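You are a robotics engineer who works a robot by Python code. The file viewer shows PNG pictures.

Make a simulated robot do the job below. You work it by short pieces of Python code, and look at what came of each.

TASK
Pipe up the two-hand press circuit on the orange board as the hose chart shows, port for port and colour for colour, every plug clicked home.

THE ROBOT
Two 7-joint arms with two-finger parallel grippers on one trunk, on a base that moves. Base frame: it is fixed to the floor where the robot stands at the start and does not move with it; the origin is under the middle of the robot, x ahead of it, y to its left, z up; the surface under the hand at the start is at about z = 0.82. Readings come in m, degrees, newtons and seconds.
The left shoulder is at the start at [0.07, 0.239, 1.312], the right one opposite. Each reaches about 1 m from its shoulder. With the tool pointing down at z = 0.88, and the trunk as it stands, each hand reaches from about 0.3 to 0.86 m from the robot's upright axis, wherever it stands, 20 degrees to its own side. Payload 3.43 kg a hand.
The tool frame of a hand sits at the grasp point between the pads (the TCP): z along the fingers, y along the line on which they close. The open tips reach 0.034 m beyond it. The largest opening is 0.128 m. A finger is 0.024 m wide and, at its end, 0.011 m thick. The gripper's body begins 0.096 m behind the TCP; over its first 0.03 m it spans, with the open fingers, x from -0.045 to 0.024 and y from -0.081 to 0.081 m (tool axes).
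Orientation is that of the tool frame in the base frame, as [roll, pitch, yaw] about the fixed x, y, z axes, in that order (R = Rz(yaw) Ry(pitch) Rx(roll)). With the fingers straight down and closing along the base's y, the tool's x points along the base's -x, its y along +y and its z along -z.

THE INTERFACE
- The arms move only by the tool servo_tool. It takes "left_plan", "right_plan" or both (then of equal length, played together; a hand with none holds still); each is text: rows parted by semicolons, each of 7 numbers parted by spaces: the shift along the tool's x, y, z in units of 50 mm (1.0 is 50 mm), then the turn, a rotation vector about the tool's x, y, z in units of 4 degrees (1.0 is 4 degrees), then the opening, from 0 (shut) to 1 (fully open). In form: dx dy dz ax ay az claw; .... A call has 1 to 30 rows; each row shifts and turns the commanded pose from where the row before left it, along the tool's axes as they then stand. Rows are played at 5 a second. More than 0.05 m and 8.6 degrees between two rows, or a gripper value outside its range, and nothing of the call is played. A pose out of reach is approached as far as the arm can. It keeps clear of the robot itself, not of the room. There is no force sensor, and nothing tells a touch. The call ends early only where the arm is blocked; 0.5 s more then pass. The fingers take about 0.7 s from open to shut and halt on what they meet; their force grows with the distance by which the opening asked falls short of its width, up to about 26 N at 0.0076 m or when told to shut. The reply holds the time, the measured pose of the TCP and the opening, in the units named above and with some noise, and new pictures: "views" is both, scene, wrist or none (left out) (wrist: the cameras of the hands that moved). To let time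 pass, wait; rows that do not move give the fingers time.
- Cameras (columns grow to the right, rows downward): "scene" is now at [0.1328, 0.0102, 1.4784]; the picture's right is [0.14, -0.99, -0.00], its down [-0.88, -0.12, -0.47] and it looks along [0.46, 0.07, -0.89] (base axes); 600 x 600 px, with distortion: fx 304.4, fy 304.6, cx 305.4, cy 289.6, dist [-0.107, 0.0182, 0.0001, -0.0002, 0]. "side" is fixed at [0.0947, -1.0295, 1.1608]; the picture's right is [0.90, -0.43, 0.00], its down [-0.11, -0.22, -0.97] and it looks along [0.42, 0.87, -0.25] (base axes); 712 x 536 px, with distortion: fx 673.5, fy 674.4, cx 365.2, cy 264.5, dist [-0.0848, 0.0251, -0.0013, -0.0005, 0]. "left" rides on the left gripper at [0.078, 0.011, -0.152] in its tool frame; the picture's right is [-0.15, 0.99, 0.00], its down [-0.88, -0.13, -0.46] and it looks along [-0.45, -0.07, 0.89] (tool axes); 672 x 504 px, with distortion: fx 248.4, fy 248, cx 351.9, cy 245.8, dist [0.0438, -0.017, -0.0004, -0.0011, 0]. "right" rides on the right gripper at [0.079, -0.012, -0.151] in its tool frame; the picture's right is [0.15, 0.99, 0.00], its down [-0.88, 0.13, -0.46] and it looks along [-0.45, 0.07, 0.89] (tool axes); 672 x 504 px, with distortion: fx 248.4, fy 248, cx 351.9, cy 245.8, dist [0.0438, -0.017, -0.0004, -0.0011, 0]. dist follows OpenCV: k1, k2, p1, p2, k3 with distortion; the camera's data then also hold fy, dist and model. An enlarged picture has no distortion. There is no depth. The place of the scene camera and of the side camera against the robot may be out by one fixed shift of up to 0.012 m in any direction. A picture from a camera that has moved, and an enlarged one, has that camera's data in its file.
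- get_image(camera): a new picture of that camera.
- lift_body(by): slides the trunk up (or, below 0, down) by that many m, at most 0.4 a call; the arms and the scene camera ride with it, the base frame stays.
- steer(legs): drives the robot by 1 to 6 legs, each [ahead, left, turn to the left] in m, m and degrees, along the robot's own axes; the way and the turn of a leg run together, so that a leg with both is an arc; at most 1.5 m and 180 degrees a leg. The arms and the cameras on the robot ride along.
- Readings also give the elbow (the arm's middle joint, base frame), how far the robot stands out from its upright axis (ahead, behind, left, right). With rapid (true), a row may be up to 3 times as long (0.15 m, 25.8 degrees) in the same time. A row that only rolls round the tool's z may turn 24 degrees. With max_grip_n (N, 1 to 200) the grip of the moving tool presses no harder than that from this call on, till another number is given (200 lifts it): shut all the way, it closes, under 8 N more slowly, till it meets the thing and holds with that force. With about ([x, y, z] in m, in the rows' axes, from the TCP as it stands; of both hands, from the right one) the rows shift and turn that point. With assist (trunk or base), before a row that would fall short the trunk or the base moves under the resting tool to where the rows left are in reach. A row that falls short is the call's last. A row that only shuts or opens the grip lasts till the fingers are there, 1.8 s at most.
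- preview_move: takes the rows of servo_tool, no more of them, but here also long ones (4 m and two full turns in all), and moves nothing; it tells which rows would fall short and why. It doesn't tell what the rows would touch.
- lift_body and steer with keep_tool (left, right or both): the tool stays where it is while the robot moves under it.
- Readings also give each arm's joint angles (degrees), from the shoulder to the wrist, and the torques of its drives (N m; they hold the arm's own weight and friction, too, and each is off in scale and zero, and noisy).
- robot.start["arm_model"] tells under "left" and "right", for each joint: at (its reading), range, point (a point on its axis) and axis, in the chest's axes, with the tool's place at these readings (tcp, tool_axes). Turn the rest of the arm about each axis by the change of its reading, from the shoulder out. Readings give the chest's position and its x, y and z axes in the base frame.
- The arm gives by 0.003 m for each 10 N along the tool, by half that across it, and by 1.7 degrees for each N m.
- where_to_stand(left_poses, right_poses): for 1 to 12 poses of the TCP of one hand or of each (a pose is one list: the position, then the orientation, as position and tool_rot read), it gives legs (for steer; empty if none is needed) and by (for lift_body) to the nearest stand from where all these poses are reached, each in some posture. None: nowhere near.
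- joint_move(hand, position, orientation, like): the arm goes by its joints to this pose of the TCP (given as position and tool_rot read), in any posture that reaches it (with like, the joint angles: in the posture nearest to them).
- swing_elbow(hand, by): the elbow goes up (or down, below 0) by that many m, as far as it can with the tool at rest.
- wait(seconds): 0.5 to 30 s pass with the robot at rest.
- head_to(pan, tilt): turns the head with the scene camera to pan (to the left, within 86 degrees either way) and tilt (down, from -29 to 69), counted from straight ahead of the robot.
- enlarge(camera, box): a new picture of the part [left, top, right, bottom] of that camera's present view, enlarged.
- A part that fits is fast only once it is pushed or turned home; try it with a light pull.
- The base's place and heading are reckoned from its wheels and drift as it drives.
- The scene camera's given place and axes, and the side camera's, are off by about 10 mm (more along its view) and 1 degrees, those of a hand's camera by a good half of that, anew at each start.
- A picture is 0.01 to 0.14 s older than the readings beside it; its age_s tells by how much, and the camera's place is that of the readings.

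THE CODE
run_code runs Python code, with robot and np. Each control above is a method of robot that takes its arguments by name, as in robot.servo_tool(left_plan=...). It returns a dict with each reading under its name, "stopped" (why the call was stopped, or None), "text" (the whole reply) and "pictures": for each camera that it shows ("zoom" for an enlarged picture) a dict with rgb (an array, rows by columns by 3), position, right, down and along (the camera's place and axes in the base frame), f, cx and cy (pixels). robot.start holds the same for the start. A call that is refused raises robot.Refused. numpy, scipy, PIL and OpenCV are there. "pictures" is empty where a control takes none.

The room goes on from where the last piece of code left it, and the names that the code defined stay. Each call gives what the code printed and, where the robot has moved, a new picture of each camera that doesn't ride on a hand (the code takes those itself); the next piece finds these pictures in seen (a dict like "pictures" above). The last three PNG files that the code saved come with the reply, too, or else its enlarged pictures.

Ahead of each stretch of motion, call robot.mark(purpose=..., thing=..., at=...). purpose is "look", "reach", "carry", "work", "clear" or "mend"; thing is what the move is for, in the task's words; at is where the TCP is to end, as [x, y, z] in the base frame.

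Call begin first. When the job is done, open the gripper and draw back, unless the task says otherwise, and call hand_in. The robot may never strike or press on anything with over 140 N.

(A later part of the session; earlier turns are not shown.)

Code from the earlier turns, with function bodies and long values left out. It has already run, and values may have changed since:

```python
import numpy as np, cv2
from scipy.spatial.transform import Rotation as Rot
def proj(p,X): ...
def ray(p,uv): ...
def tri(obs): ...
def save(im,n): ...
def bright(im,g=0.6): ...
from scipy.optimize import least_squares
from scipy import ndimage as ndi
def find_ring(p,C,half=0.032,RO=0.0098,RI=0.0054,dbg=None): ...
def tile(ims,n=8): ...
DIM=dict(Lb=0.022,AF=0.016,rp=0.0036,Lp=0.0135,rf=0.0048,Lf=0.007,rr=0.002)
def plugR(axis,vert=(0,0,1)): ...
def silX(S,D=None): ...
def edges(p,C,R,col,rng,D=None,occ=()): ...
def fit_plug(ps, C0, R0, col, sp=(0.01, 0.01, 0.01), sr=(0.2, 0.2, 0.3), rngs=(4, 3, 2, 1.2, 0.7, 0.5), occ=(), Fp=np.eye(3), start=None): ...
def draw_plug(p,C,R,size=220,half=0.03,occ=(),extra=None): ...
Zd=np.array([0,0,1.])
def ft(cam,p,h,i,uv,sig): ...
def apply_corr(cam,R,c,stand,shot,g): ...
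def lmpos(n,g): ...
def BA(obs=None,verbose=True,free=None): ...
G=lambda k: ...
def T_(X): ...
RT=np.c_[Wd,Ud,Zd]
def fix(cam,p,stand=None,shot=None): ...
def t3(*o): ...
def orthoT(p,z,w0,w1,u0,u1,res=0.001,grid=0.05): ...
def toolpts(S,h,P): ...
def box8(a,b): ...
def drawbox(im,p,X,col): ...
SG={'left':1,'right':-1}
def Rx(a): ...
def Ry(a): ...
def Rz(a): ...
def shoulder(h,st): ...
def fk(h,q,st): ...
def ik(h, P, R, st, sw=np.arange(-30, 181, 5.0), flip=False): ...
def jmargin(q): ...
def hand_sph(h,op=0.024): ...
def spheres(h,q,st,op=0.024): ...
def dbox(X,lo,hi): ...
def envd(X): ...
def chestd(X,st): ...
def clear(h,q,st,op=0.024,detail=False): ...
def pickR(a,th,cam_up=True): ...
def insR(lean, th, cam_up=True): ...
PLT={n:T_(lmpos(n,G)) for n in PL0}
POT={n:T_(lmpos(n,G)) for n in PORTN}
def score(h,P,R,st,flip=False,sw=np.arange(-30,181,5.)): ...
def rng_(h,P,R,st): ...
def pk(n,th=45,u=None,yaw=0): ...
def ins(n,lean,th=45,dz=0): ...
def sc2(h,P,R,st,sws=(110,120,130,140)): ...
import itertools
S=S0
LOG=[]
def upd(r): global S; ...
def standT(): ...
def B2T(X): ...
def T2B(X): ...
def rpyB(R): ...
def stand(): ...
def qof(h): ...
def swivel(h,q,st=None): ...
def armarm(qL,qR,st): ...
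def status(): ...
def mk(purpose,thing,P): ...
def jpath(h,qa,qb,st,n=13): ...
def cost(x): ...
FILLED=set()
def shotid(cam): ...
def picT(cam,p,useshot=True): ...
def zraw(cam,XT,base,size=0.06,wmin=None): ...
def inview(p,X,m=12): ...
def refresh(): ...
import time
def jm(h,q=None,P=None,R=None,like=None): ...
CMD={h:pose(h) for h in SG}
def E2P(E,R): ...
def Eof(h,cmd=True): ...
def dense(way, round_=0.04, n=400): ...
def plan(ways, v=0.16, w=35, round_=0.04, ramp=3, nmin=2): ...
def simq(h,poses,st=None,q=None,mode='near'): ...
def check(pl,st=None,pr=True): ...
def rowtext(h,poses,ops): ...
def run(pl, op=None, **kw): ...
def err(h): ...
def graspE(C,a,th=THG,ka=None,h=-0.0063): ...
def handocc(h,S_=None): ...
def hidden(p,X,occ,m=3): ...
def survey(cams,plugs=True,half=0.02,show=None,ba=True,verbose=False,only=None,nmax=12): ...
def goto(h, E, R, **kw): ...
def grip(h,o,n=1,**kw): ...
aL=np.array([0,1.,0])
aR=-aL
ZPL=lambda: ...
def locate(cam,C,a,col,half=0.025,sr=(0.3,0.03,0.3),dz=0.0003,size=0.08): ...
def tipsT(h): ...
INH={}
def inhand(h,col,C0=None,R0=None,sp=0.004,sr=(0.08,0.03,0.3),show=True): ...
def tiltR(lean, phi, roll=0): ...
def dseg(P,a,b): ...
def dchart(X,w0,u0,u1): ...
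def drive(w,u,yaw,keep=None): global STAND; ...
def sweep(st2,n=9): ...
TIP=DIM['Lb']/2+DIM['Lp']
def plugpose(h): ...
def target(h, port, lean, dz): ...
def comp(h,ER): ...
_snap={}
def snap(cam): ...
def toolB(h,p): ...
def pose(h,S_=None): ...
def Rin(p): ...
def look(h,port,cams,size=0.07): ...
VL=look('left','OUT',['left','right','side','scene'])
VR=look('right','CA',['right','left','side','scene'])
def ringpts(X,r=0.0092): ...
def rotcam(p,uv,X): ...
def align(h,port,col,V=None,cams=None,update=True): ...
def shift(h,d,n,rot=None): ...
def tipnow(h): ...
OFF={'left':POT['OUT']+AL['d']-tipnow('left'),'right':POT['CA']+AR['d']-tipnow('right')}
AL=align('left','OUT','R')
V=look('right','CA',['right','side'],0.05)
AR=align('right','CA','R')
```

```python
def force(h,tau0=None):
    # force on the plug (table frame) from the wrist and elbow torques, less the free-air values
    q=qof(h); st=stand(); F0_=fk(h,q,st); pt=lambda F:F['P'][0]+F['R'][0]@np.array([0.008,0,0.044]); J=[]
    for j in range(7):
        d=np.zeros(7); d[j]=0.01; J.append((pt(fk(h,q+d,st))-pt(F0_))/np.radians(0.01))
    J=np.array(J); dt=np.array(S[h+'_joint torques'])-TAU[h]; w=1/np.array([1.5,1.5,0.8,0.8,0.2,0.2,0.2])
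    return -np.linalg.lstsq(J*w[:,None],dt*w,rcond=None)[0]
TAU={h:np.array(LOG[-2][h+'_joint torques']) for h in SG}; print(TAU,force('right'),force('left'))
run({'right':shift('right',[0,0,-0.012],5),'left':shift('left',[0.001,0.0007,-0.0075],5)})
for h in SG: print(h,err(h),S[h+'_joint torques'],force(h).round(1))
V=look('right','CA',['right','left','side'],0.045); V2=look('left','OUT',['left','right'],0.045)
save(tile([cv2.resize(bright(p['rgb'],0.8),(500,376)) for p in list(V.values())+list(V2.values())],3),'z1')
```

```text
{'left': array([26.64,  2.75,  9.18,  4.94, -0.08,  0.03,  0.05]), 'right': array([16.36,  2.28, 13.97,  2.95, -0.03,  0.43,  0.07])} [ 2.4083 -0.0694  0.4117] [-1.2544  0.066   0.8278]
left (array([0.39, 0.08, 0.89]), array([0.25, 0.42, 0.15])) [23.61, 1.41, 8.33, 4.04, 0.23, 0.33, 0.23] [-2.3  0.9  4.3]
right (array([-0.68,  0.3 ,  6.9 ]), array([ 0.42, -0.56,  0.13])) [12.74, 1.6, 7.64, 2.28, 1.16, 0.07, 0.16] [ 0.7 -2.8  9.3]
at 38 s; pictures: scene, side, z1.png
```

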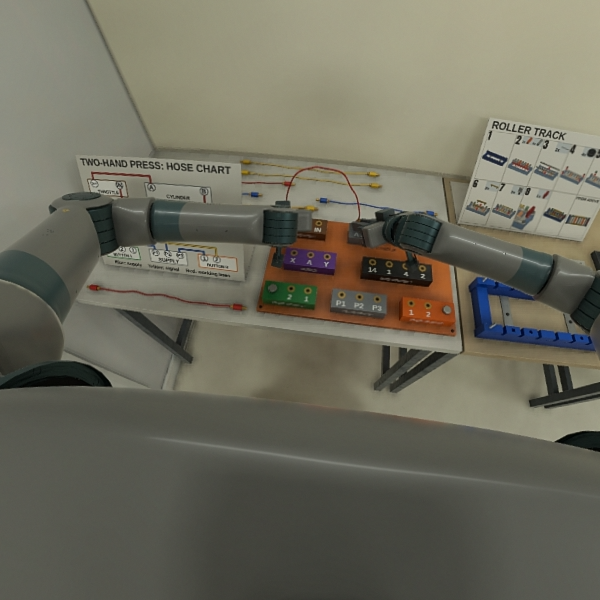

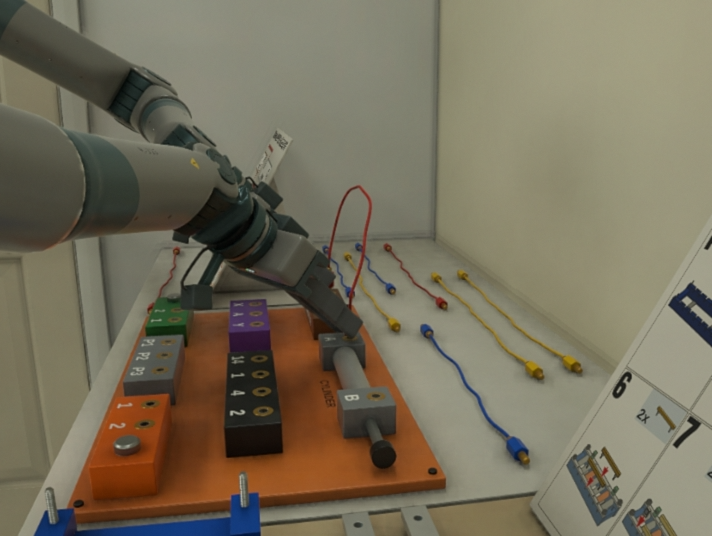

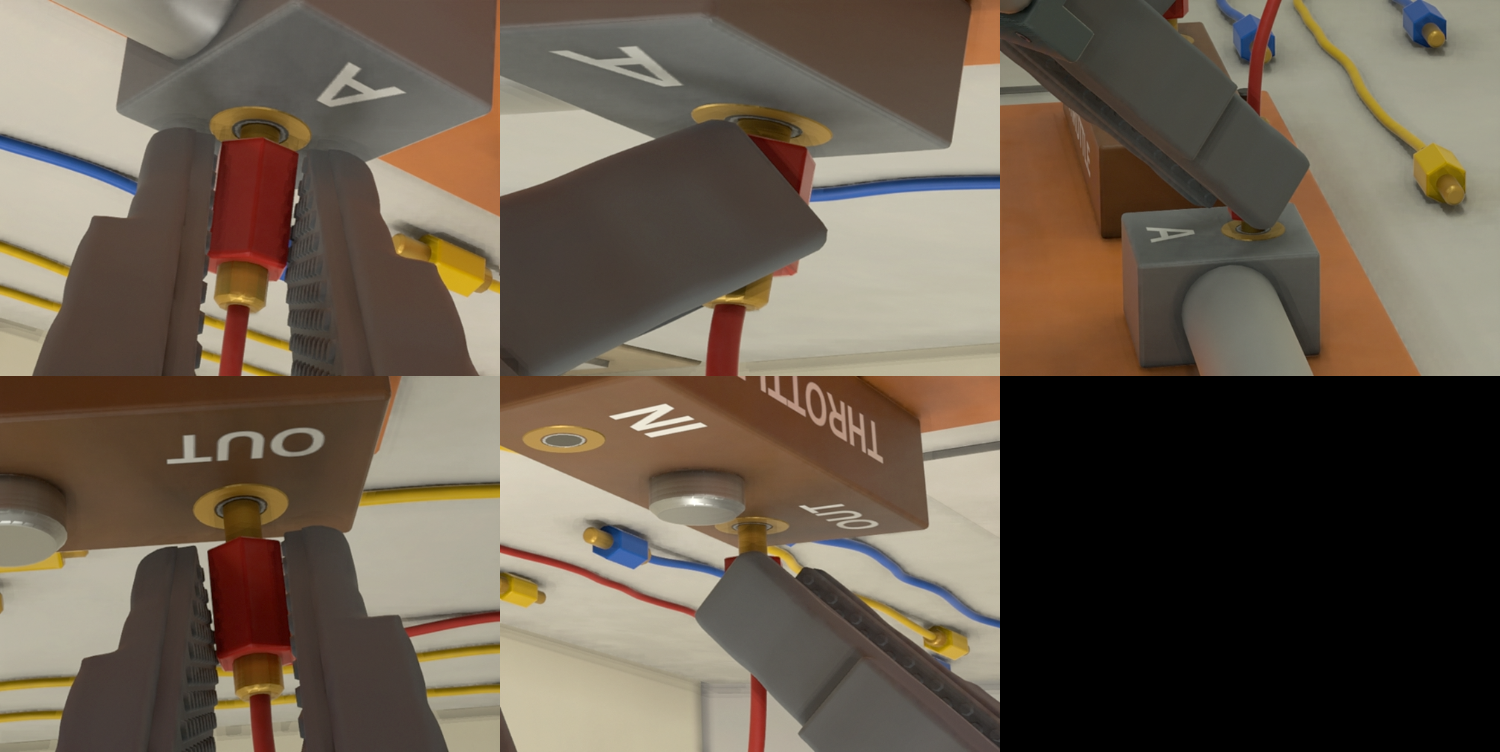

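```python
def gap(h,port,col,p=None):
    X=POT[port]; p=p or picT(h,zraw(h,[X+[0,0,0.014]],snap(h),0.055),False); C,Rp=plugpose(h)
    c,v=ray(p,proj(p,C)); v=v[0]; e1=np.cross(v,Zd); e1/=np.linalg.norm(e1); Fp=np.c_[e1,np.cross(v,e1),v]
    f=fit_plug([p],C,Rp,col,sp=(0.002,0.002,0.0002),sr=(0.03,0.01,0.1),rngs=(2,1.2,0.7,0.5),Fp=Fp,occ=[np.array([C+Rp@np.array([x,y,z]) for x in(-0.004,0.004) for y in(-0.004,0.004) for z in(0.016,0.03)])])
    g=find_ring(p,X,half=0.022,RO=0.0092,RI=0.0053)
    if g is None: print(h,port,'no ring'); return None,draw_plug(p,f['C'],f['R'],400,0.03)
    c,v=ray(p,g['uv']); v=v[0]; a=f['R'][:,2]; s,t=np.linalg.lstsq(np.c_[a,-v],c-f['C'],rcond=None)[0]; lat=np.linalg.norm(f['C']+a*s-c-v*t)
    P,R=pose(h); slip=R.T@(f['C']-C)
    print(h,port,'gap mm %.2f lat %.2f'%((s-DIM['Lb']/2)*1000,lat*1000),'slip',(slip@INH[h][1][:,2]*1000).round(2),'tilt',a[:2].round(3),'ring n',g['n'],'r %.4f'%g['r'],'plug n',f['n'],'F',force(h).round(1),'err z',err(h)[0][2])
    return s-DIM['Lb']/2,draw_plug(p,f['C'],f['R'],400,0.03,extra=ringpts(g['X'],g['r']))
g1,i1=gap('right','CA','R'); g2,i2=gap('left','OUT','R')
run({'right':shift('right',[0,0,-0.006],3),'left':shift('left',[0,0,-0.006],3)})
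g1,i3=gap('right','CA','R'); g2,i4=gap('left','OUT','R')
p=look('right','CA',['side'],0.04)['side']
save(tile([i1,i2,i3,i4,cv2.resize(bright(p['rgb'],0.8)[:,86:625],(400,400))],3),'z1')
```

```text
right CA gap mm 5.04 lat 0.11 slip 0.25 tilt [0.011 0.002] ring n 52 r 0.0093 plug n 99 F [ 0.7 -2.8  9.3] err z 6.9
left OUT gap mm 10.04 lat 0.16 slip -0.15 tilt [0.005 0.002] ring n 69 r 0.0092 plug n 94 F [-2.3  0.9  4.3] err z 0.89
right CA no ring
left OUT gap mm 5.96 lat 0.21 slip -0.1 tilt [ 0.016 -0.001] ring n 58 r 0.0093 plug n 91 F [-0.5  0.1  6.9] err z 4.31
at 39 s; pictures: scene, side, z1.png
```

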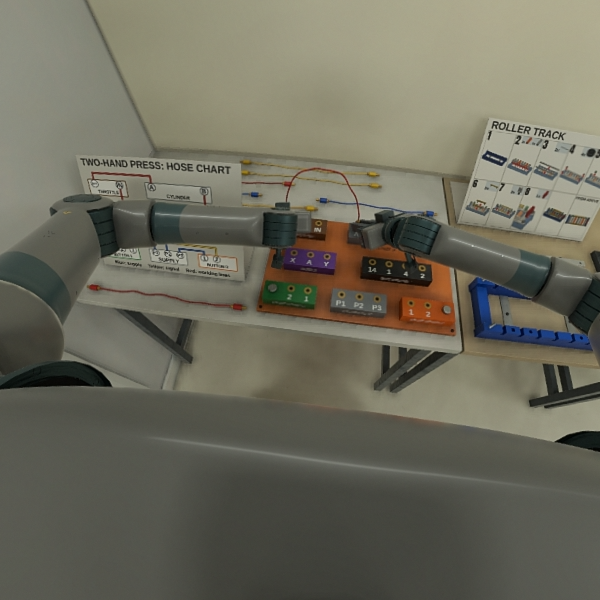

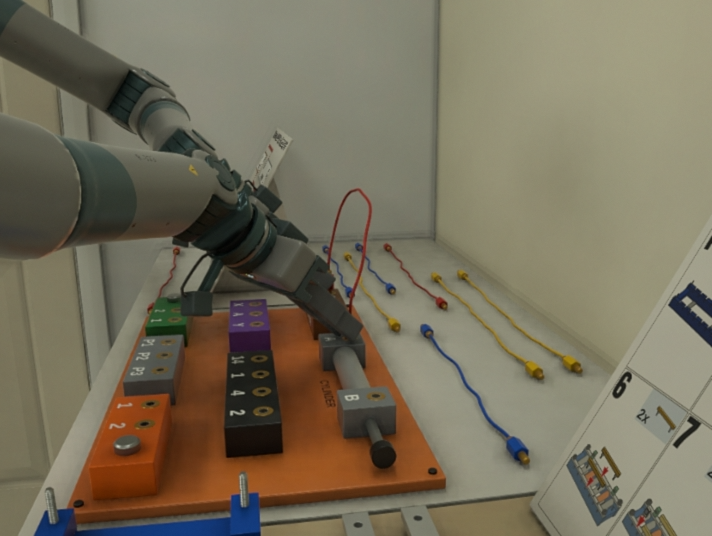

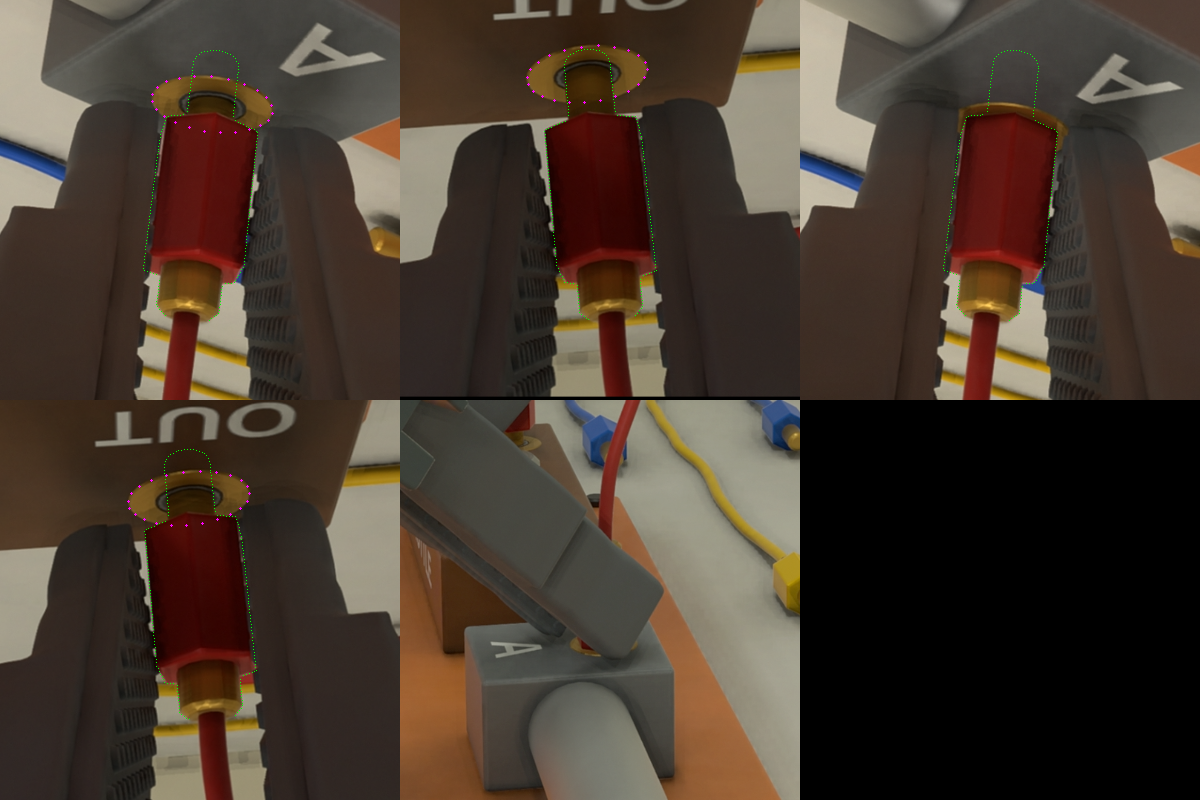

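```python
def gap(h,port,col,p=None,size=400):
    X=POT[port]; p=p or picT(h,zraw(h,[X+[0,0,0.014]],snap(h),0.055),False); C,Rp=plugpose(h)
    c,v=ray(p,proj(p,C)); v=v[0]; e1=np.cross(v,Zd); e1/=np.linalg.norm(e1); Fp=np.c_[e1,np.cross(v,e1),v]
    f=fit_plug([p],C,Rp,col,sp=(0.002,0.002,0.0002),sr=(0.03,0.01,0.1),rngs=(2,1.2,0.7,0.5),Fp=Fp,occ=[np.array([C+Rp@np.array([x,y,z]) for x in(-0.004,0.004) for y in(-0.004,0.004) for z in(0.013,0.03)])])
    a=f['R'][:,2]; e2=np.cross(e1,Zd); e2*=-np.sign(e2@v)      # e2: level, toward the camera
    t=np.radians(np.linspace(-75,75,31)); ring=np.sin(t)[:,None]*e1+np.cos(t)[:,None]*e2
    F=p['_f']; M=p['_m']['brass']; best=None; ss=np.arange(-0.002,0.016,0.00005); sc_=[]
    for s in ss:
        uv=proj(p,f['C']+a*(DIM['Lb']/2+s)+ring*0.0092); 
        smp=lambda A,d:ndi.map_coordinates(A,[uv[:,1]+d,uv[:,0]],order=1)
        sc_.append(sum(np.clip(smp(M,d)-smp(M,-d),0,1).mean() for d in(1,2,3,5))/4)
    sc_=ndi.gaussian_filter1d(np.array(sc_),1.5); s=ss[sc_.argmax()]
    P,R=pose(h); slip=R.T@(f['C']-C)
    print(h,port,'gap mm %.2f (score %.2f)'%(s*1000,sc_.max()),'slip',(slip@INH[h][1][:,2]*1000).round(2),'tilt',a[:2].round(3),'plug n',f['n'],'F',force(h).round(1),'err z',err(h)[0][2])
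    return s,draw_plug(p,f['C'],f['R'],size,0.027,extra=f['C']+a*(DIM['Lb']/2+s)+ring[::2]*0.0092)
g1,i1=gap('right','CA','R',size=600); g2,i2=gap('left','OUT','R',size=600)
save(tile([bright(i1,0.7),bright(i2,0.7)],3),'z1')
```

```text
right CA gap mm 0.95 (score 0.78) slip 0.19 tilt [0.017 0.004] plug n 98 F [ 0.2 -3.4 15.2] err z 9.35
left OUT gap mm 6.70 (score 0.64) slip -0.1 tilt [ 0.016 -0.001] plug n 89 F [-0.5  0.1  6.9] err z 4.31
at 39 s; pictures: z1.png
```

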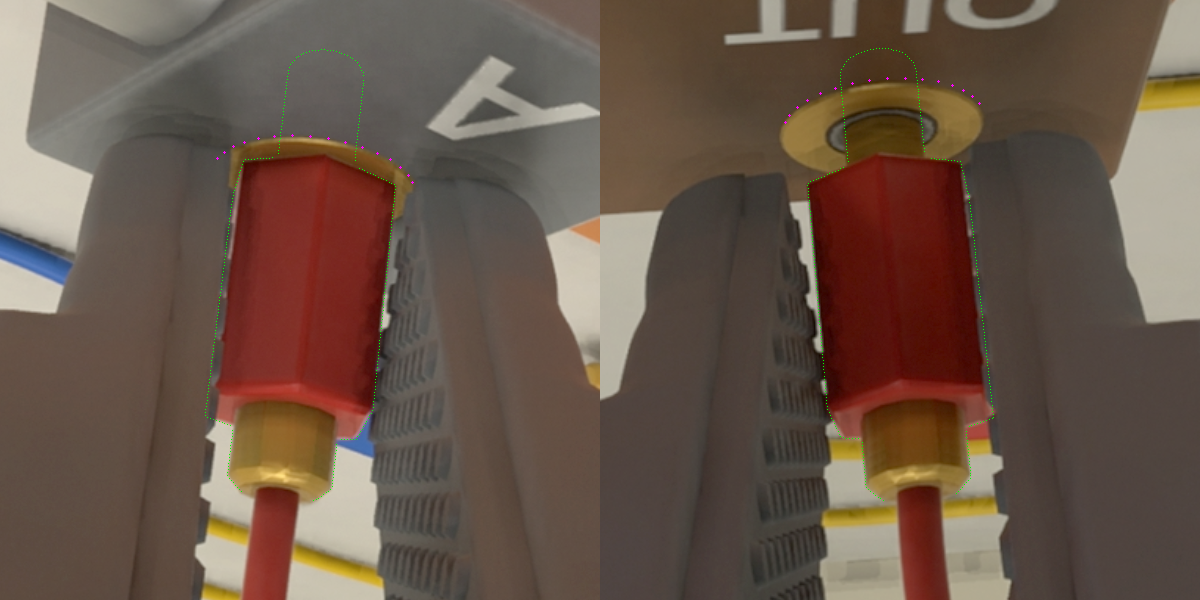

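```python
mk('work','red hose plug into throttle OUT',CMD['left'][0]-[0,0,0.006])
run({'right':shift('right',[0,0,-0.003],5),'left':shift('left',[0,0,-0.013],5)})
g1,i1=gap('right','CA','R',size=600); g2,i2=gap('left','OUT','R',size=600)
save(tile([bright(i1,0.7),bright(i2,0.7)],3),'z1')
```

```text
right CA gap mm 0.90 (score 0.80) slip 0.16 tilt [0.02  0.001] plug n 98 F [-0.4 -4.8 19. ] err z 12.06
left OUT gap mm 0.70 (score 0.62) slip -0.16 tilt [0.026 0.006] plug n 89 F [-5.4  1.7 19.9] err z 11.13
at 40 s; pictures: scene, side, z1.png
```

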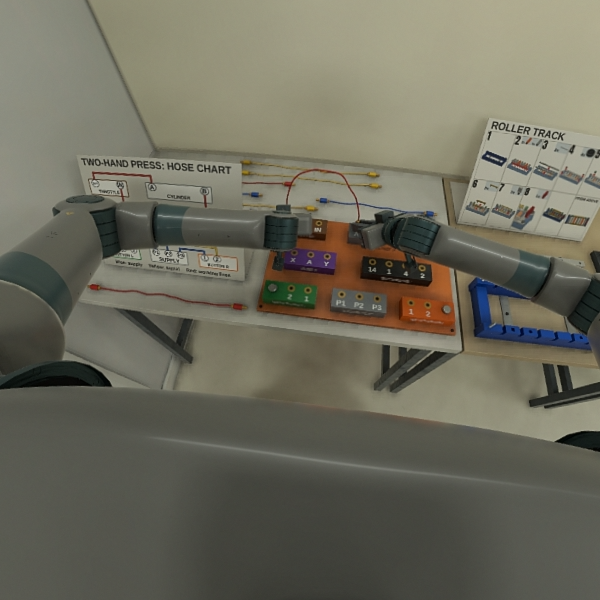

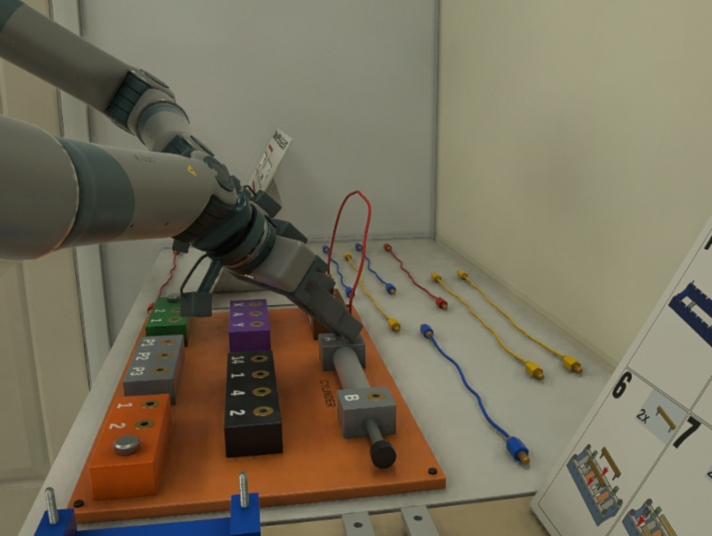

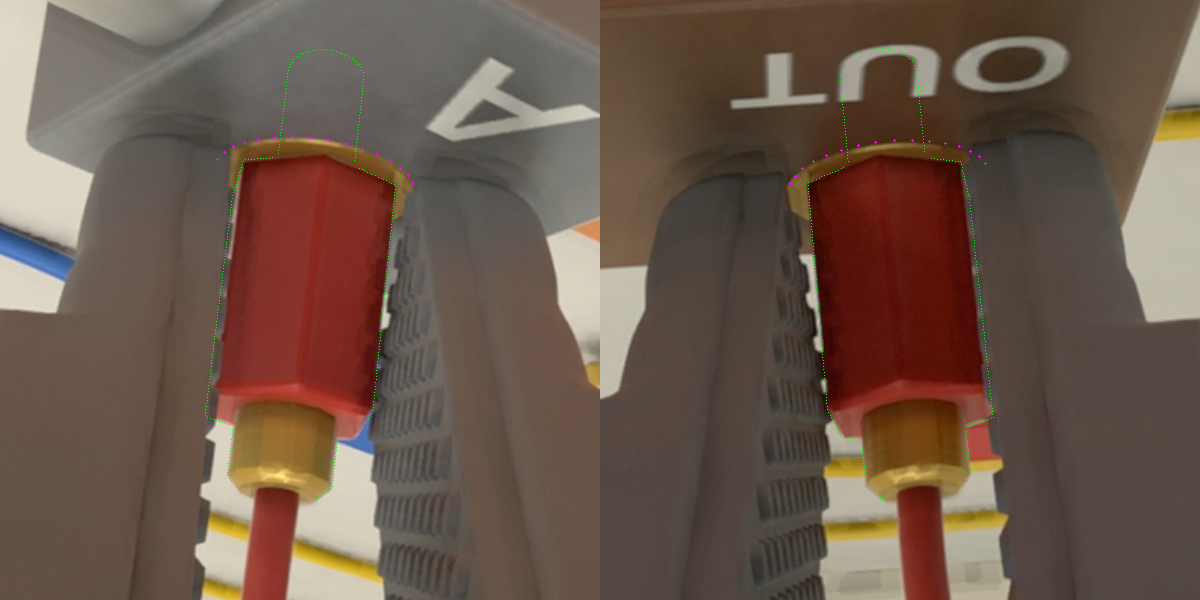

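```python
mk('work','red hose plugs, light pull',CMD['left'][0]+[0,0,0.011])
run({'right':shift('right',[0,0,0.0165],4),'left':shift('left',[0,0,0.0155],4)})
g1,i1=gap('right','CA','R',size=600); g2,i2=gap('left','OUT','R',size=600)
save(tile([bright(i1,0.7),bright(i2,0.7)],3),'z1')
```

```text
right CA gap mm 1.25 (score 0.82) slip 0.14 tilt [-0.011 -0.011] plug n 98 F [-1.  -0.5 -6.7] err z -4.24
left OUT gap mm 1.20 (score 0.72) slip -0.21 tilt [-0.01  -0.015] plug n 91 F [ 0.6 -1.3 -8. ] err z -2.78
at 41 s; pictures: scene, side, z1.png
```

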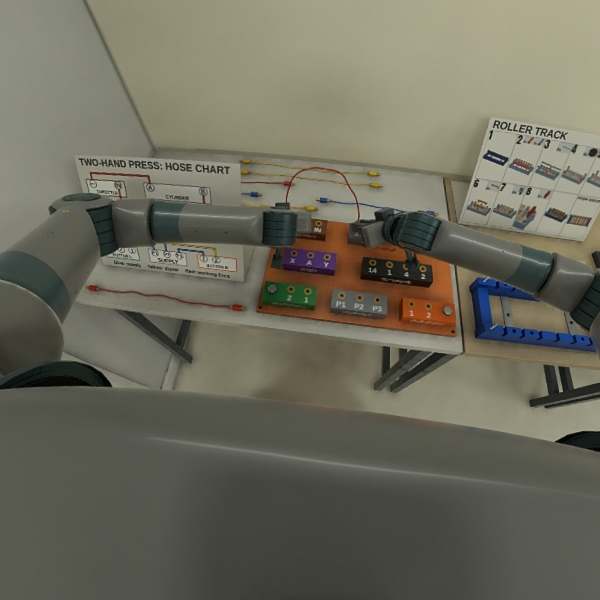

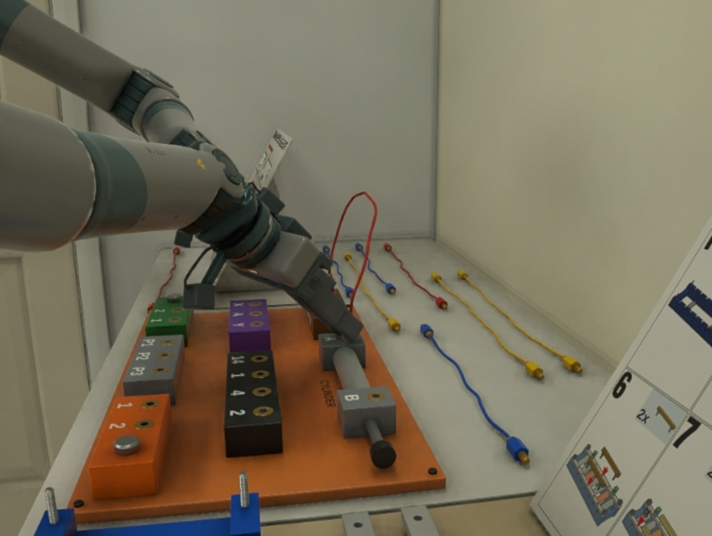

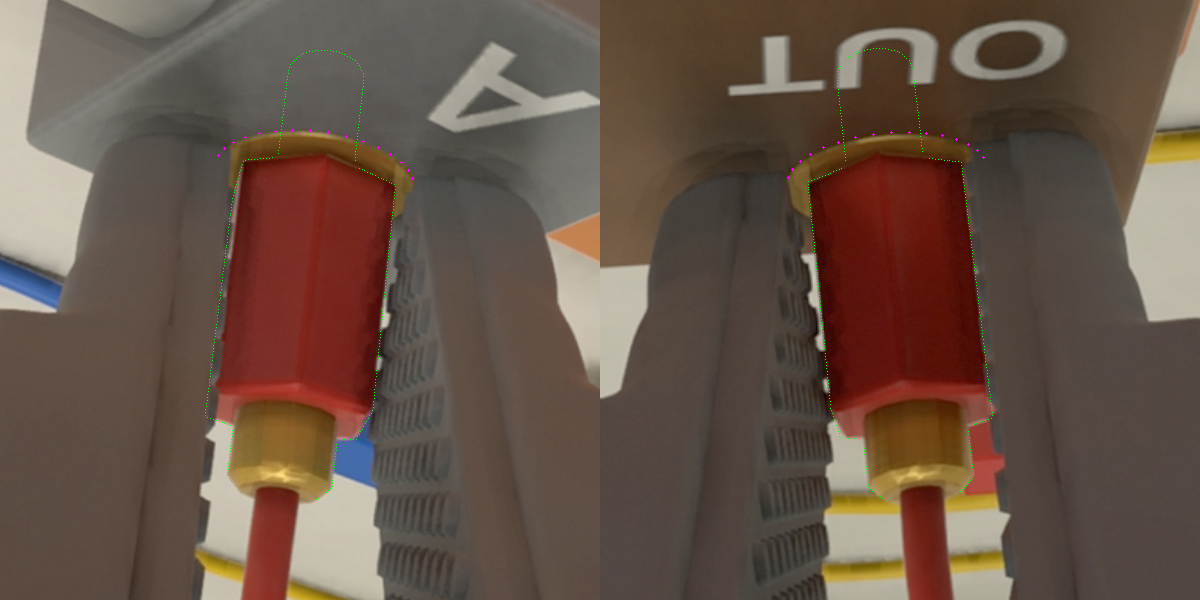

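```python
ARCH={}
def archpts(a,b,L,lean=(0,0)):
    A,B=POT[a]+[0,0,0.03],POT[b]+[0,0,0.03]; d=np.linalg.norm(A-B); t=np.linspace(0,np.pi,25)
    for H in np.arange(0.04,0.2,0.002):
        P=(A+B)/2+np.cos(t)[:,None]*(A-B)/2+np.sin(t)[:,None]*np.array([lean[0],lean[1],1])*H
        if np.linalg.norm(np.diff(P,axis=0),axis=1).sum()>L: break
    return np.r_[[A-[0,0,0.02]],P,[B-[0,0,0.02]]]
ARCH['OUT-CA']=archpts('OUT','CA',0.385); print(ARCH['OUT-CA'][:,2].max()); FILLED|={'OUT','CA'}
def archd(h,q,st,skip=()):
    C,r=spheres(h,q,st,0.025); out=np.full(len(C),1.0); who=['']*len(C)
    for k,P in ARCH.items():
        if k in skip: continue
        D=(np.linalg.norm(C[:,:,None]-P,axis=-1).min(2)-r-0.003); d=D.min(1)
        for i in np.where(d<out)[0]: out[i]=d[i]; who[i]='%s s%d'%(k,D[i].argmin())
    return out,who
def VS(): return dict(st=stand(),q={h:qof(h) for h in SG},cmd=dict(CMD))
def vplan(V,ways,**kw):
    old=dict(CMD); CMD.update(V['cmd'])
    try: return plan(ways,**kw)
    finally: CMD.update(old)
def report(Q,sts,hs,tag):
    N=len(Q['left']); one=not isinstance(sts,list)
    ev=lambda fn,h:(fn(h,Q[h],sts) if one else np.concatenate([np.atleast_1d(fn(h,Q[h][i:i+1],sts[i])) for i in range(N)]))
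    aa=armarm(Q['left'],Q['right'],sts if one else sts[0]); t='%s rows %d arm-arm %.3f@%d'%(tag,N,aa.min(),aa.argmin()); worst=aa.min()
    for h in hs:
        c=ev(lambda h,q,s:clear(h,q,s,0.03),h); k=c.argmin(); sk=sts if one else sts[k]; d=clear(h,Q[h][k:k+1],sk,0.03,True)
        ar=ev(lambda h,q,s:archd(h,q,s)[0],h); ka=ar.argmin(); who=archd(h,Q[h][ka:ka+1],sts if one else sts[ka])[1][0]
        t+='\n    %s clr %.3f@%d %s arch %.3f@%d %s jm %.0f sw %.0f q %s'%(h,c[k],k,'chest' if d[3]<d[0] else d[1]+' s%d'%d[2],ar[ka],ka,who,jmargin(Q[h]).min(),swivel(h,Q[h][-1],sts if one else sts[-1]),Q[h][-1].round(0).astype(int).tolist())
    print(t)
def vrun(V,pl,tag='',pr=True):
    N=len(next(iter(pl.values()))); Q={h:simq(h,pl[h],V['st'],V['q'][h]) if h in pl else np.tile(V['q'][h],(N,1)) for h in SG}
    if any(np.isnan(Q[h]).any() for h in SG): print(tag,'OUT OF REACH',{h:np.where(np.isnan(Q[h][:,0]))[0] for h in SG}); return None
    if pr: report(Q,V['st'],list(pl),tag)
    return dict(st=V['st'],q={h:Q[h][-1] for h in SG},cmd={h:pl[h][-1] if h in pl else V['cmd'][h] for h in SG},Q=Q)
def ride(X,R,s1,s2):
    Rr=Rz(s2[2]-s1[2]); return Rr@(X-np.array([s1[0],s1[1],s1[3]]))+np.array([s2[0],s2[1],s2[3]]),Rr@R
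def vdrive(V,st2,tag='drive',pr=True):
    s1=np.array(V['st']); sts=[tuple(s1+(np.array(st2)-s1)*s) for s in np.linspace(0,1,11)]
    if pr: report({h:np.tile(V['q'][h],(11,1)) for h in SG},sts,list(SG),tag)
    return dict(st=tuple(st2),q=dict(V['q']),cmd={h:ride(*V['cmd'][h],s1,st2) for h in SG})
res=[]
for st in itertools.product((-0.3,-0.25,-0.2),(-0.13,-0.05,0,0.05),(0,10,20,30),(1.354,)):
    a_=sc2('right',*pk('R1R'),st); b_=[sc2('left',*pk('R1L',u=u),st) for u in(0.3,0.4)]
    res.append((round(float(min(a_[0],max(x[0] for x in b_))),3),st,np.round(a_[0],3),a_[1],[(np.round(x[0],3),x[1]) for x in b_]))
res.sort(key=lambda x:-x[0])
for r in res[:8]: print(str(r).replace('np.float64',''))
```

```text
1.0401967775947072
(0.047, (-0.3, -0.05, 30, 1.354), (0.047), (125.0), [((0.047), (125.0)), ((0.047), (125.0))])
(0.047, (-0.3, 0, 20, 1.354), (0.047), (135.0), [((0.047), (135.0)), ((0.047), (115.0))])
(0.047, (-0.3, 0, 30, 1.354), (0.047), (125.0), [((0.039), (125.0)), ((0.047), (125.0))])
(0.047, (-0.3, 0.05, 20, 1.354), (0.047), (135.0), [((0.047), (135.0)), ((0.047), (125.0))])
(0.047, (-0.3, 0.05, 30, 1.354), (0.047), (125.0), [((0.027), (115.0)), ((0.047), (125.0))])
(0.047, (-0.25, -0.05, 30, 1.354), (0.047), (135.0), [((0.047), (135.0)), ((0.047), (115.0))])
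(0.047, (-0.25, 0, 20, 1.354), (0.047), (135.0), [((0.047), (135.0)), ((0.047), (125.0))])
(0.047, (-0.25, 0, 30, 1.354), (0.047), (135.0), [((0.044), (135.0)), ((0.047), (125.0))])
at 41 s; pictures: none, as the robot has not moved
```

```python
stB=(-0.25,-0.02,25,1.354)
def back(h,d,V=None):
    P,R=(V['cmd'] if V else CMD)[h]; return P+R[:,2]*0.034-R[:,2]*d,R
def rel(E,R,s_from,s_to): return ride(np.array(E,float),R,np.array(s_from),np.array(s_to))
V=VS(); st=V['st']
EgR=graspE(PLT['R1R'],aR); preR=(EgR+[0,0,0.19],tiltR(270,-15)); preL=(np.array([0.12,0.41,1.16]),tiltR(95,-5))
w1={'left':[back('left',0.07),(back('left',0.10)[0]+[0,-0.01,0.08],tiltR(170,35)),rel(*preL,stB,st)],'right':[back('right',0.07),(back('right',0.10)[0]+[0,0,0.03],tiltR(222,35)),rel(*preR,stB,st)]}
pl1=vplan(V,w1,v=0.2,w=40); V1=vrun(V,pl1,'clear'); V2=vdrive(V1,stB)
V3=vrun(V2,vplan(V2,{'right':[(EgR+[0,0,0.03],pickR(aR,45)),(EgR,pickR(aR,45))]}),'pickR')
EL=graspE(PLT['R1L']+[0,-0.15,0],aL)
w4={'right':[(EgR+[0,0,0.04],tiltR(270,-40)),(np.array([0.22,0.05,0.95]),tiltR(270,-5)),(np.array([0.22,0.0,0.96]),tiltR(265,20))],'left':[(np.array([0.13,0.41,1.15]),tiltR(95,-5)),(EL+[-0.02,0.02,0.2],tiltR(90,-20)),(EL+[0,0,0.045],tiltR(90,-45))]}
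V4=vrun(V3,vplan(V3,w4),'lift R, hover L'); V5=vrun(V4,vplan(V4,{'left':[(EL,pickR(aL,45))]}),'pickL')
```

```text
clear rows 21 arm-arm 0.106@0
    left clr 0.033@0 chart s22 arch 0.007@0 OUT-CA s7 jm 16 sw 88 q [97, 46, -87, 120, 96, -99, -36]
    right clr 0.068@0 board s37 arch 0.005@0 OUT-CA s7 jm 21 sw 101 q [88, 21, -100, 112, 91, -94, 26]
drive rows 11 arm-arm 0.143@0
    left clr -0.106@10 lwall s48 arch 0.244@0 OUT-CA s7 jm 16 sw 88 q [97, 46, -87, 120, 96, -99, -36]
    right clr 0.134@9 chart s0 arch 0.167@2 OUT-CA s14 jm 21 sw 101 q [88, 21, -100, 112, 91, -94, 26]
pickR rows 9 arm-arm 0.115@5
    right clr 0.045@8 chart s0 arch 0.207@5 OUT-CA s49 jm 10 sw 120 q [70, -2, -116, 69, 88, -104, 12]
lift R, hover L rows 13 arm-arm 0.068@6
    right clr 0.047@0 chart s0 arch 0.193@3 OUT-CA s49 jm 7 sw 95 q [73, 58, -98, 137, 59, -63, 25]
    left clr -0.104@0 lwall s48 arch 0.273@12 OUT-CA s40 jm 10 sw 120 q [75, 8, -116, 91, 55, -105, -22]
pickL rows 4 arm-arm 0.108@3
    left clr 0.044@3 chart s7 arch 0.263@3 OUT-CA s40 jm 11 sw 122 q [71, 6, -118, 85, 53, -101, -22]
at 41 s; pictures: none, as the robot has not moved
```

```python
def score_chain(Vs,sweeps=(),arch_from=4):
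    m=1;jm_=99
    for i,V_ in enumerate(Vs):
        if V_ is None: return -1
        Q=V_['Q']; st=V_['st']; sl=slice(None,None,2)
        m=min(m,armarm(Q['left'][sl],Q['right'][sl],st).min()-0.01)
        for h in SG:
            m=min(m,clear(h,Q[h][sl],st,0.03).min()+0.015*(i==0),jmargin(Q[h]).min()/200,(Q[h][:,3].min()-18)/300)
            if i>0: m=min(m,archd(h,Q[h][sl],st)[0].min()+0.02)
    for V_,st2 in sweeps:
        s1=np.array(V_['st'])
        for s in(0.25,0.5,0.75,1):
            for h in SG:
                sk=tuple(s1+(np.array(st2)-s1)*s); m=min(m,clear(h,V_['q'][h][None],sk,0.03)[0],archd(h,V_['q'][h][None],sk)[0][0])
    return m
import io,contextlib
def search(fn,x0,sig,iters=150,seed=0,good=0.04):
    rg=np.random.default_rng(seed); x0=np.array(x0,float); sig=np.array(sig,float)
    def ev(x):
        with contextlib.redirect_stdout(io.StringIO()):
            try: s=fn(x,False)
            except Exception as ex: s=-2
        return min(s,good)-0.0015*np.sqrt(np.mean(((x-x0)/sig)**2)),s
    best=x0.copy(); fb,sb=ev(best)
    for it in range(iters):
        x=best+sig*rg.normal(size=len(x0))*(rg.random(len(x0))<0.5)*rg.choice([1,0.5,0.25]); f,s=ev(x)
        if f>fb: best,fb,sb=x,f,s
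    print('best',round(sb,3),best.round(3).tolist()); return best
def chainR1(x,pr):
    stB=(x[0],x[1],x[2],1.354); V=VS_; st=V['st']
    preR=(EgR+[0,0,0.19],tiltR(270,-15)); preL=(np.array(x[3:6]),tiltR(x[6],x[7]))
    w1={'left':[back('left',0.07),(back('left',0.10)[0]+[0,-0.01,0.08],tiltR(170,35)),rel(*preL,stB,st)],'right':[back('right',0.07),(back('right',0.10)[0]+[0,0,0.03],tiltR(222,35)),rel(*preR,stB,st)]}
    pl1=vplan(V,w1,v=0.2,w=40); V1=vrun(V,pl1,'clear',pr); V2=vdrive(V1,stB,pr=pr)
    V3=vrun(V2,vplan(V2,{'right':[(EgR+[0,0,0.03],pickR(aR,45)),(EgR,pickR(aR,45))]}),'pickR',pr)
    EL=graspE(PLT['R1L']+[0,-0.15,0],aL)
    w4={'right':[(EgR+[0,0,0.04],tiltR(270,-40)),(np.array([0.22,0.05,0.95]),tiltR(270,-5)),(np.array([0.22,0.0,0.96]),tiltR(265,20))],'left':[(preL[0]*0.7+0.3*(EL+[0,0,0.25]),preL[1]),(EL+[-0.02,0.02,0.17],tiltR(90,-25)),(EL+[0,0,0.045],tiltR(90,-45))]}
    V4=vrun(V3,vplan(V3,w4),'lift R, hover L',pr); V5=vrun(V4,vplan(V4,{'left':[(EL,pickR(aL,45))]}),'pickL',pr)
    if pr: return pl1,stB,w4
    return score_chain([V1,V3,V4,V5],[(V1,stB)])
VS_=VS(); t0=time.time()
xb=search(chainR1,[-0.25,-0.07,25,0.25,0.40,1.15,95,-20],[0.04,0.05,7,0.08,0.06,0.06,20,20],iters=250); print(time.time()-t0)
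pl1,stB,w4=chainR1(xb,True)
```

```text
best 0.041 [-0.274, -0.111, 27.066, 0.26, 0.407, 1.155, 93.139, -17.952]
52.620744705200195
clear rows 21 arm-arm 0.090@20
    left clr 0.033@0 chart s22 arch 0.007@0 OUT-CA s7 jm 16 sw 95 q [99, 27, -95, 83, 82, -99, -59]
    right clr 0.068@0 board s37 arch 0.005@0 OUT-CA s7 jm 21 sw 101 q [88, 13, -100, 96, 93, -94, 20]
drive rows 11 arm-arm 0.090@0
    left clr 0.052@10 lwall s48 arch 0.179@0 OUT-CA s7 jm 16 sw 95 q [99, 27, -95, 83, 82, -99, -59]
    right clr 0.117@6 chart s14 arch 0.121@0 OUT-CA s14 jm 21 sw 101 q [88, 13, -100, 96, 93, -94, 20]
pickR rows 9 arm-arm 0.073@2
    right clr 0.045@8 chart s0 arch 0.243@4 OUT-CA s47 jm 9 sw 120 q [68, -14, -116, 41, 88, -105, -3]
lift R, hover L rows 13 arm-arm 0.052@5
    right clr 0.047@0 chart s0 arch 0.214@12 OUT-CA s24 jm 10 sw 95 q [74, 47, -97, 129, 61, -65, 28]
    left clr 0.040@5 lwall s48 arch 0.276@12 OUT-CA s40 jm 16 sw 117 q [76, 12, -116, 84, 51, -98, -33]
pickL rows 4 arm-arm 0.106@3
    left clr 0.044@3 chart s7 arch 0.265@3 OUT-CA s40 jm 17 sw 119 q [72, 10, -117, 79, 49, -94, -33]
at 41 s; pictures: none, as the robot has not moved
```

```python
def release_plan(hs,ways,op=0.027,**kw):
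    V=VS(); pre={}
    for h in ways:
        P,R=CMD[h]; d=err(h)[0][2]/1000-0.0005 if h in hs else 0; V['cmd'][h]=(P+[0,0,d],R); pre[h]=[V['cmd'][h]]*2
    pl=vplan(V,ways,**kw); pl={h:pre[h]+pl[h] for h in ways}; N=len(pl[next(iter(ways))])
    return pl,{h:[None]+[op]*(N-1) for h in hs}
x=xb; preL=(np.array(x[3:6]),tiltR(x[6],x[7])); st=stand()
w1={'left':[back('left',0.07),(back('left',0.10)[0]+[0,-0.01,0.08],tiltR(170,35)),rel(*preL,stB,st)],'right':[back('right',0.07),(back('right',0.10)[0]+[0,0,0.03],tiltR(222,35)),rel(*preR,stB,st)]}
pl,ops=release_plan(['left','right'],w1,v=0.2,w=40); V1=vrun(VS(),pl)
mk('clear','red hose',pl['right'][-1][0])
run(pl,ops); status(); vdrive(VS(),stB)
ims=[]
for n in('OUT','CA'):
    for cam in('side','scene'):
        p=picT(cam,zraw(cam,[POT[n]+[0,0,0.012]],snap(cam),0.04)); ims.append(draw_plug(p,POT[n]+[0,0,DIM['Lb']/2+0.0003],plugR((0,0,-1),(1,0,0)),350,0.028))
save(tile(ims,4),'z1')
```

```text
rows 23 arm-arm 0.090@22
    left clr 0.031@0 chart s22 arch 0.005@0 OUT-CA s7 jm 16 sw 95 q [99, 27, -95, 83, 82, -99, -59]
    right clr 0.059@0 board s37 arch 0.004@0 OUT-CA s7 jm 21 sw 101 q [88, 13, -100, 96, 93, -94, 20]
t 47.3 stand [-0.197 -0.131  0.448  1.356]
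left E [0.5132 0.093  1.155 ] z [ 0.12   0.283 -0.952] x [0.383 0.871 0.307] op 0.0267 q [100.  28. -97.  85.  84. -98. -58.] sw 96 clr 0.082 chart 0.34
right E [ 0.3372 -0.168   1.0183] z [-0.115 -0.228 -0.967] x [-0.435 -0.863  0.255] op 0.0267 q [ 86.  13. -96.  98.  90. -98.  22.] sw 96 clr 0.211 chart 0.319
drive rows 11 arm-arm 0.093@0
    left clr 0.048@10 lwall s48 arch 0.186@0 OUT-CA s7 jm 16 sw 96 q [100, 28, -97, 85, 84, -98, -58]
    right clr 0.123@6 chart s14 arch 0.127@0 OUT-CA s14 jm 17 sw 96 q [86, 13, -96, 98, 90, -98, 22]
at 47 s; pictures: scene, side, z1.png
```

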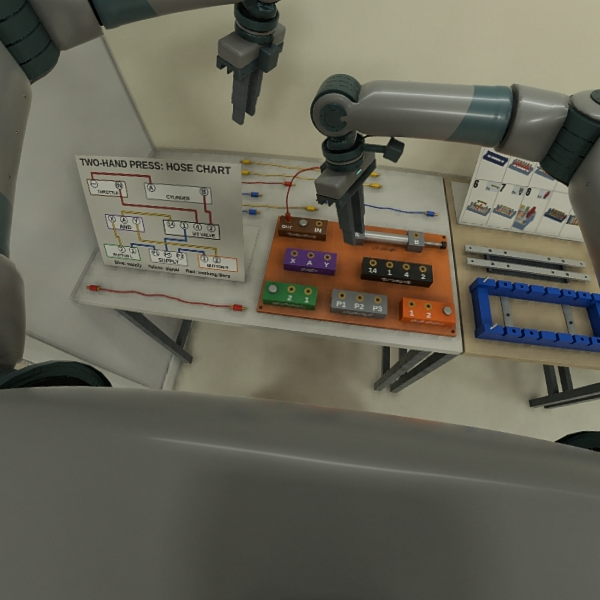

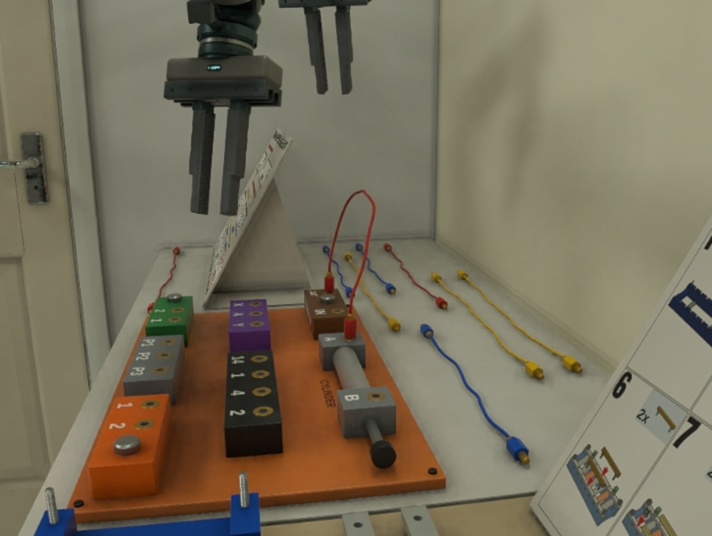

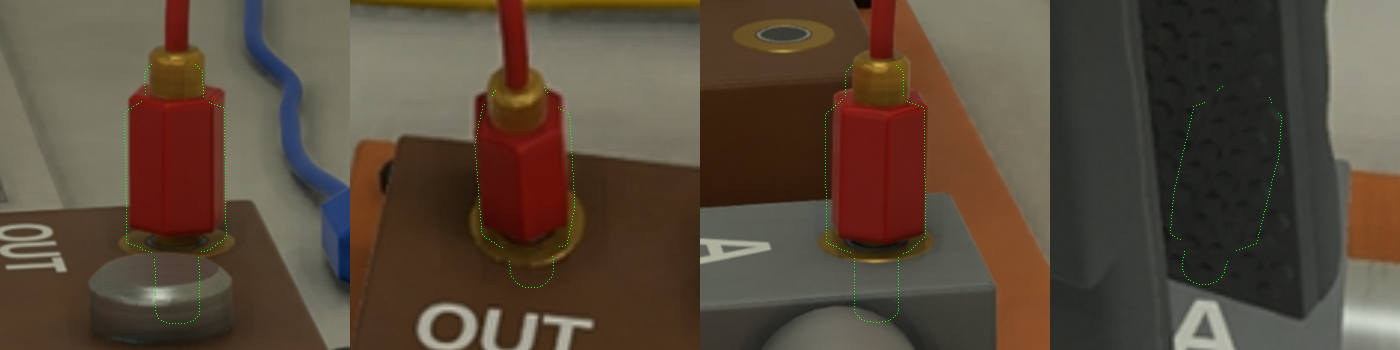

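```python
def seat(port,col,cam='side',size=400,ret=False):
    X=POT[port]; p=picT(cam,zraw(cam,[X+[0,0,0.012]],snap(cam),0.045),False); best=None
    for roll in(0,30):
        f=fit_plug([p],X+[0,0,DIM['Lb']/2+0.0015],plugR((0,0,-1),Rz(roll)@[1,0,0]),col,sp=(0.001,0.001,0.004),sr=(0.02,0.02,0.3),rngs=(2.5,1.5,0.8,0.5),occ=[X+box8((-0.0045,-0.0045,-0.02),(0.0045,0.0045,-0.002))])
        if best is None or f['n']*(0.3-f['rms'])>best['n']*(0.3-best['rms']): best=f
    f=best; v=f['C']-p['position']; v/=np.linalg.norm(v); e1=np.cross(v,Zd); e1/=np.linalg.norm(e1); e2=np.cross(e1,Zd); e2*=-np.sign(e2@v); a=f['R'][:,2]
    t=np.radians(np.linspace(-75,75,31)); ring=np.sin(t)[:,None]*e1+np.cos(t)[:,None]*e2; M=p['_m']['brass']; ss=np.arange(-0.002,0.012,0.00005); sc_=[]
    dn=proj(p,[X,X-[0,0,0.001]]); dn=dn[1]-dn[0]; dn/=np.linalg.norm(dn)
    for s in ss:
        uv=proj(p,f['C']+a*(DIM['Lb']/2+s)+ring*0.0092); smp=lambda d:ndi.map_coordinates(M,[uv[:,1]+d*dn[1],uv[:,0]+d*dn[0]],order=1)
        sc_.append(sum(np.clip(smp(-d)-smp(d),0,1).mean() for d in(1,2,3))/3)
    sc_=ndi.gaussian_filter1d(np.array(sc_),1.5); s=ss[sc_.argmax()]
    print(port,cam,'face above port mm %.2f'%((f['C'][2]-DIM['Lb']/2-X[2])*1000),'ring gap %.2f (%.2f)'%(s*1000,sc_.max()),'xy',((f['C']-X)[:2]*1000).round(1),'tilt',a[:2].round(3),'n',f['n'],'rms %.3f'%f['rms'])
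    return draw_plug(p,f['C'],f['R'],size,0.025,extra=f['C']+a*(DIM['Lb']/2+s)+ring[::2]*0.0092)
save(tile([bright(seat(n,'R',c,450),0.8) for n,c in(('OUT','side'),('CA','side'),('OUT','scene'))],3),'z1')
```

```text
OUT side face above port mm 2.68 ring gap 2.45 (0.36) xy [0.4 1.1] tilt [-0.014  0.008] n 100 rms 0.087
CA side face above port mm 2.03 ring gap 2.50 (0.95) xy [0.7 0.7] tilt [-0.029  0.01 ] n 94 rms 0.077
OUT scene face above port mm 3.10 ring gap 6.50 (0.76) xy [0.4 0.5] tilt [0.027 0.002] n 49 rms 0.038
at 47 s; pictures: z1.png
```

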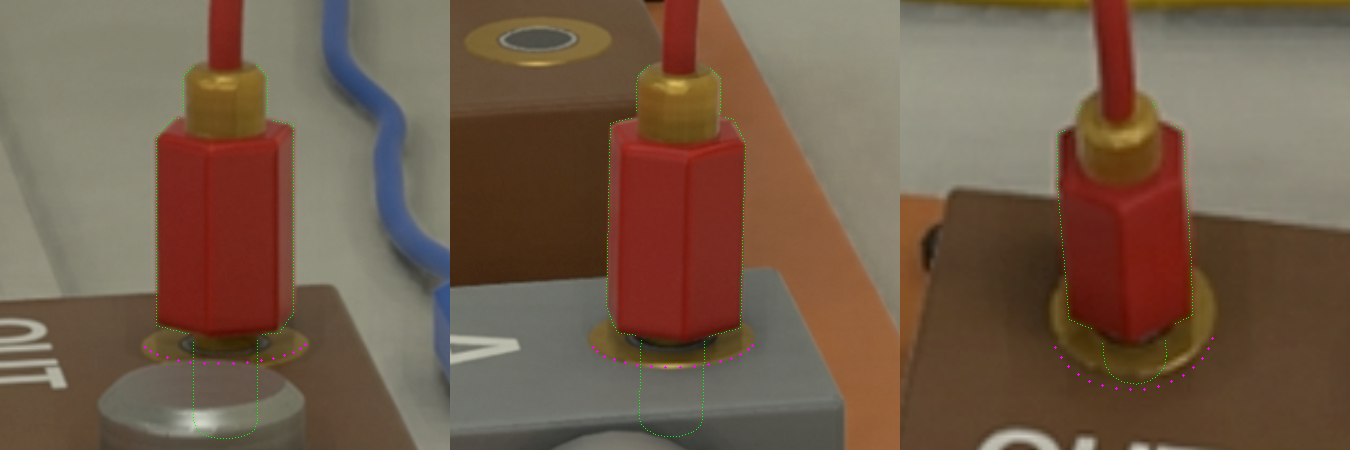

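```python
mk('reach','second red hose, right plug',E2P(EgR,pickR(aR,45)))
drive(*stB[:3]); survey(['scene'],nmax=7); status()
save(tile([bright(seat(n,'R',c,450),0.8) for n,c in(('OUT','side'),('CA','side'))],3),'z1')
```

```text
scene 5 of 7 L2 R1L B3R R2 B3L | mean offset mm [-0.8 -3.2 -0. ] sd [1.1 0.6 0. ]
t 49.6 stand [-0.274 -0.109 27.256  1.353]
left E [0.2607 0.4137 1.155 ] z [-0.02   0.306 -0.952] x [-0.053  0.95   0.306] op 0.0267 q [100.  28. -97.  85.  84. -98. -58.] sw 96 clr 0.045 lwall 0.34
right E [0.2193 0.0993 1.0189] z [ 0.001 -0.257 -0.966] x [ 0.003 -0.966  0.257] op 0.0267 q [ 86.  13. -96.  98.  90. -98.  22.] sw 96 clr 0.146 chart 0.319
OUT side face above port mm 2.76 ring gap 2.50 (0.35) xy [0.4 1.1] tilt [-0.013  0.007] n 100 rms 0.086
CA side face above port mm 2.05 ring gap 2.50 (0.94) xy [0.7 0.6] tilt [-0.029  0.009] n 95 rms 0.077
at 50 s; pictures: scene, side, z1.png
```

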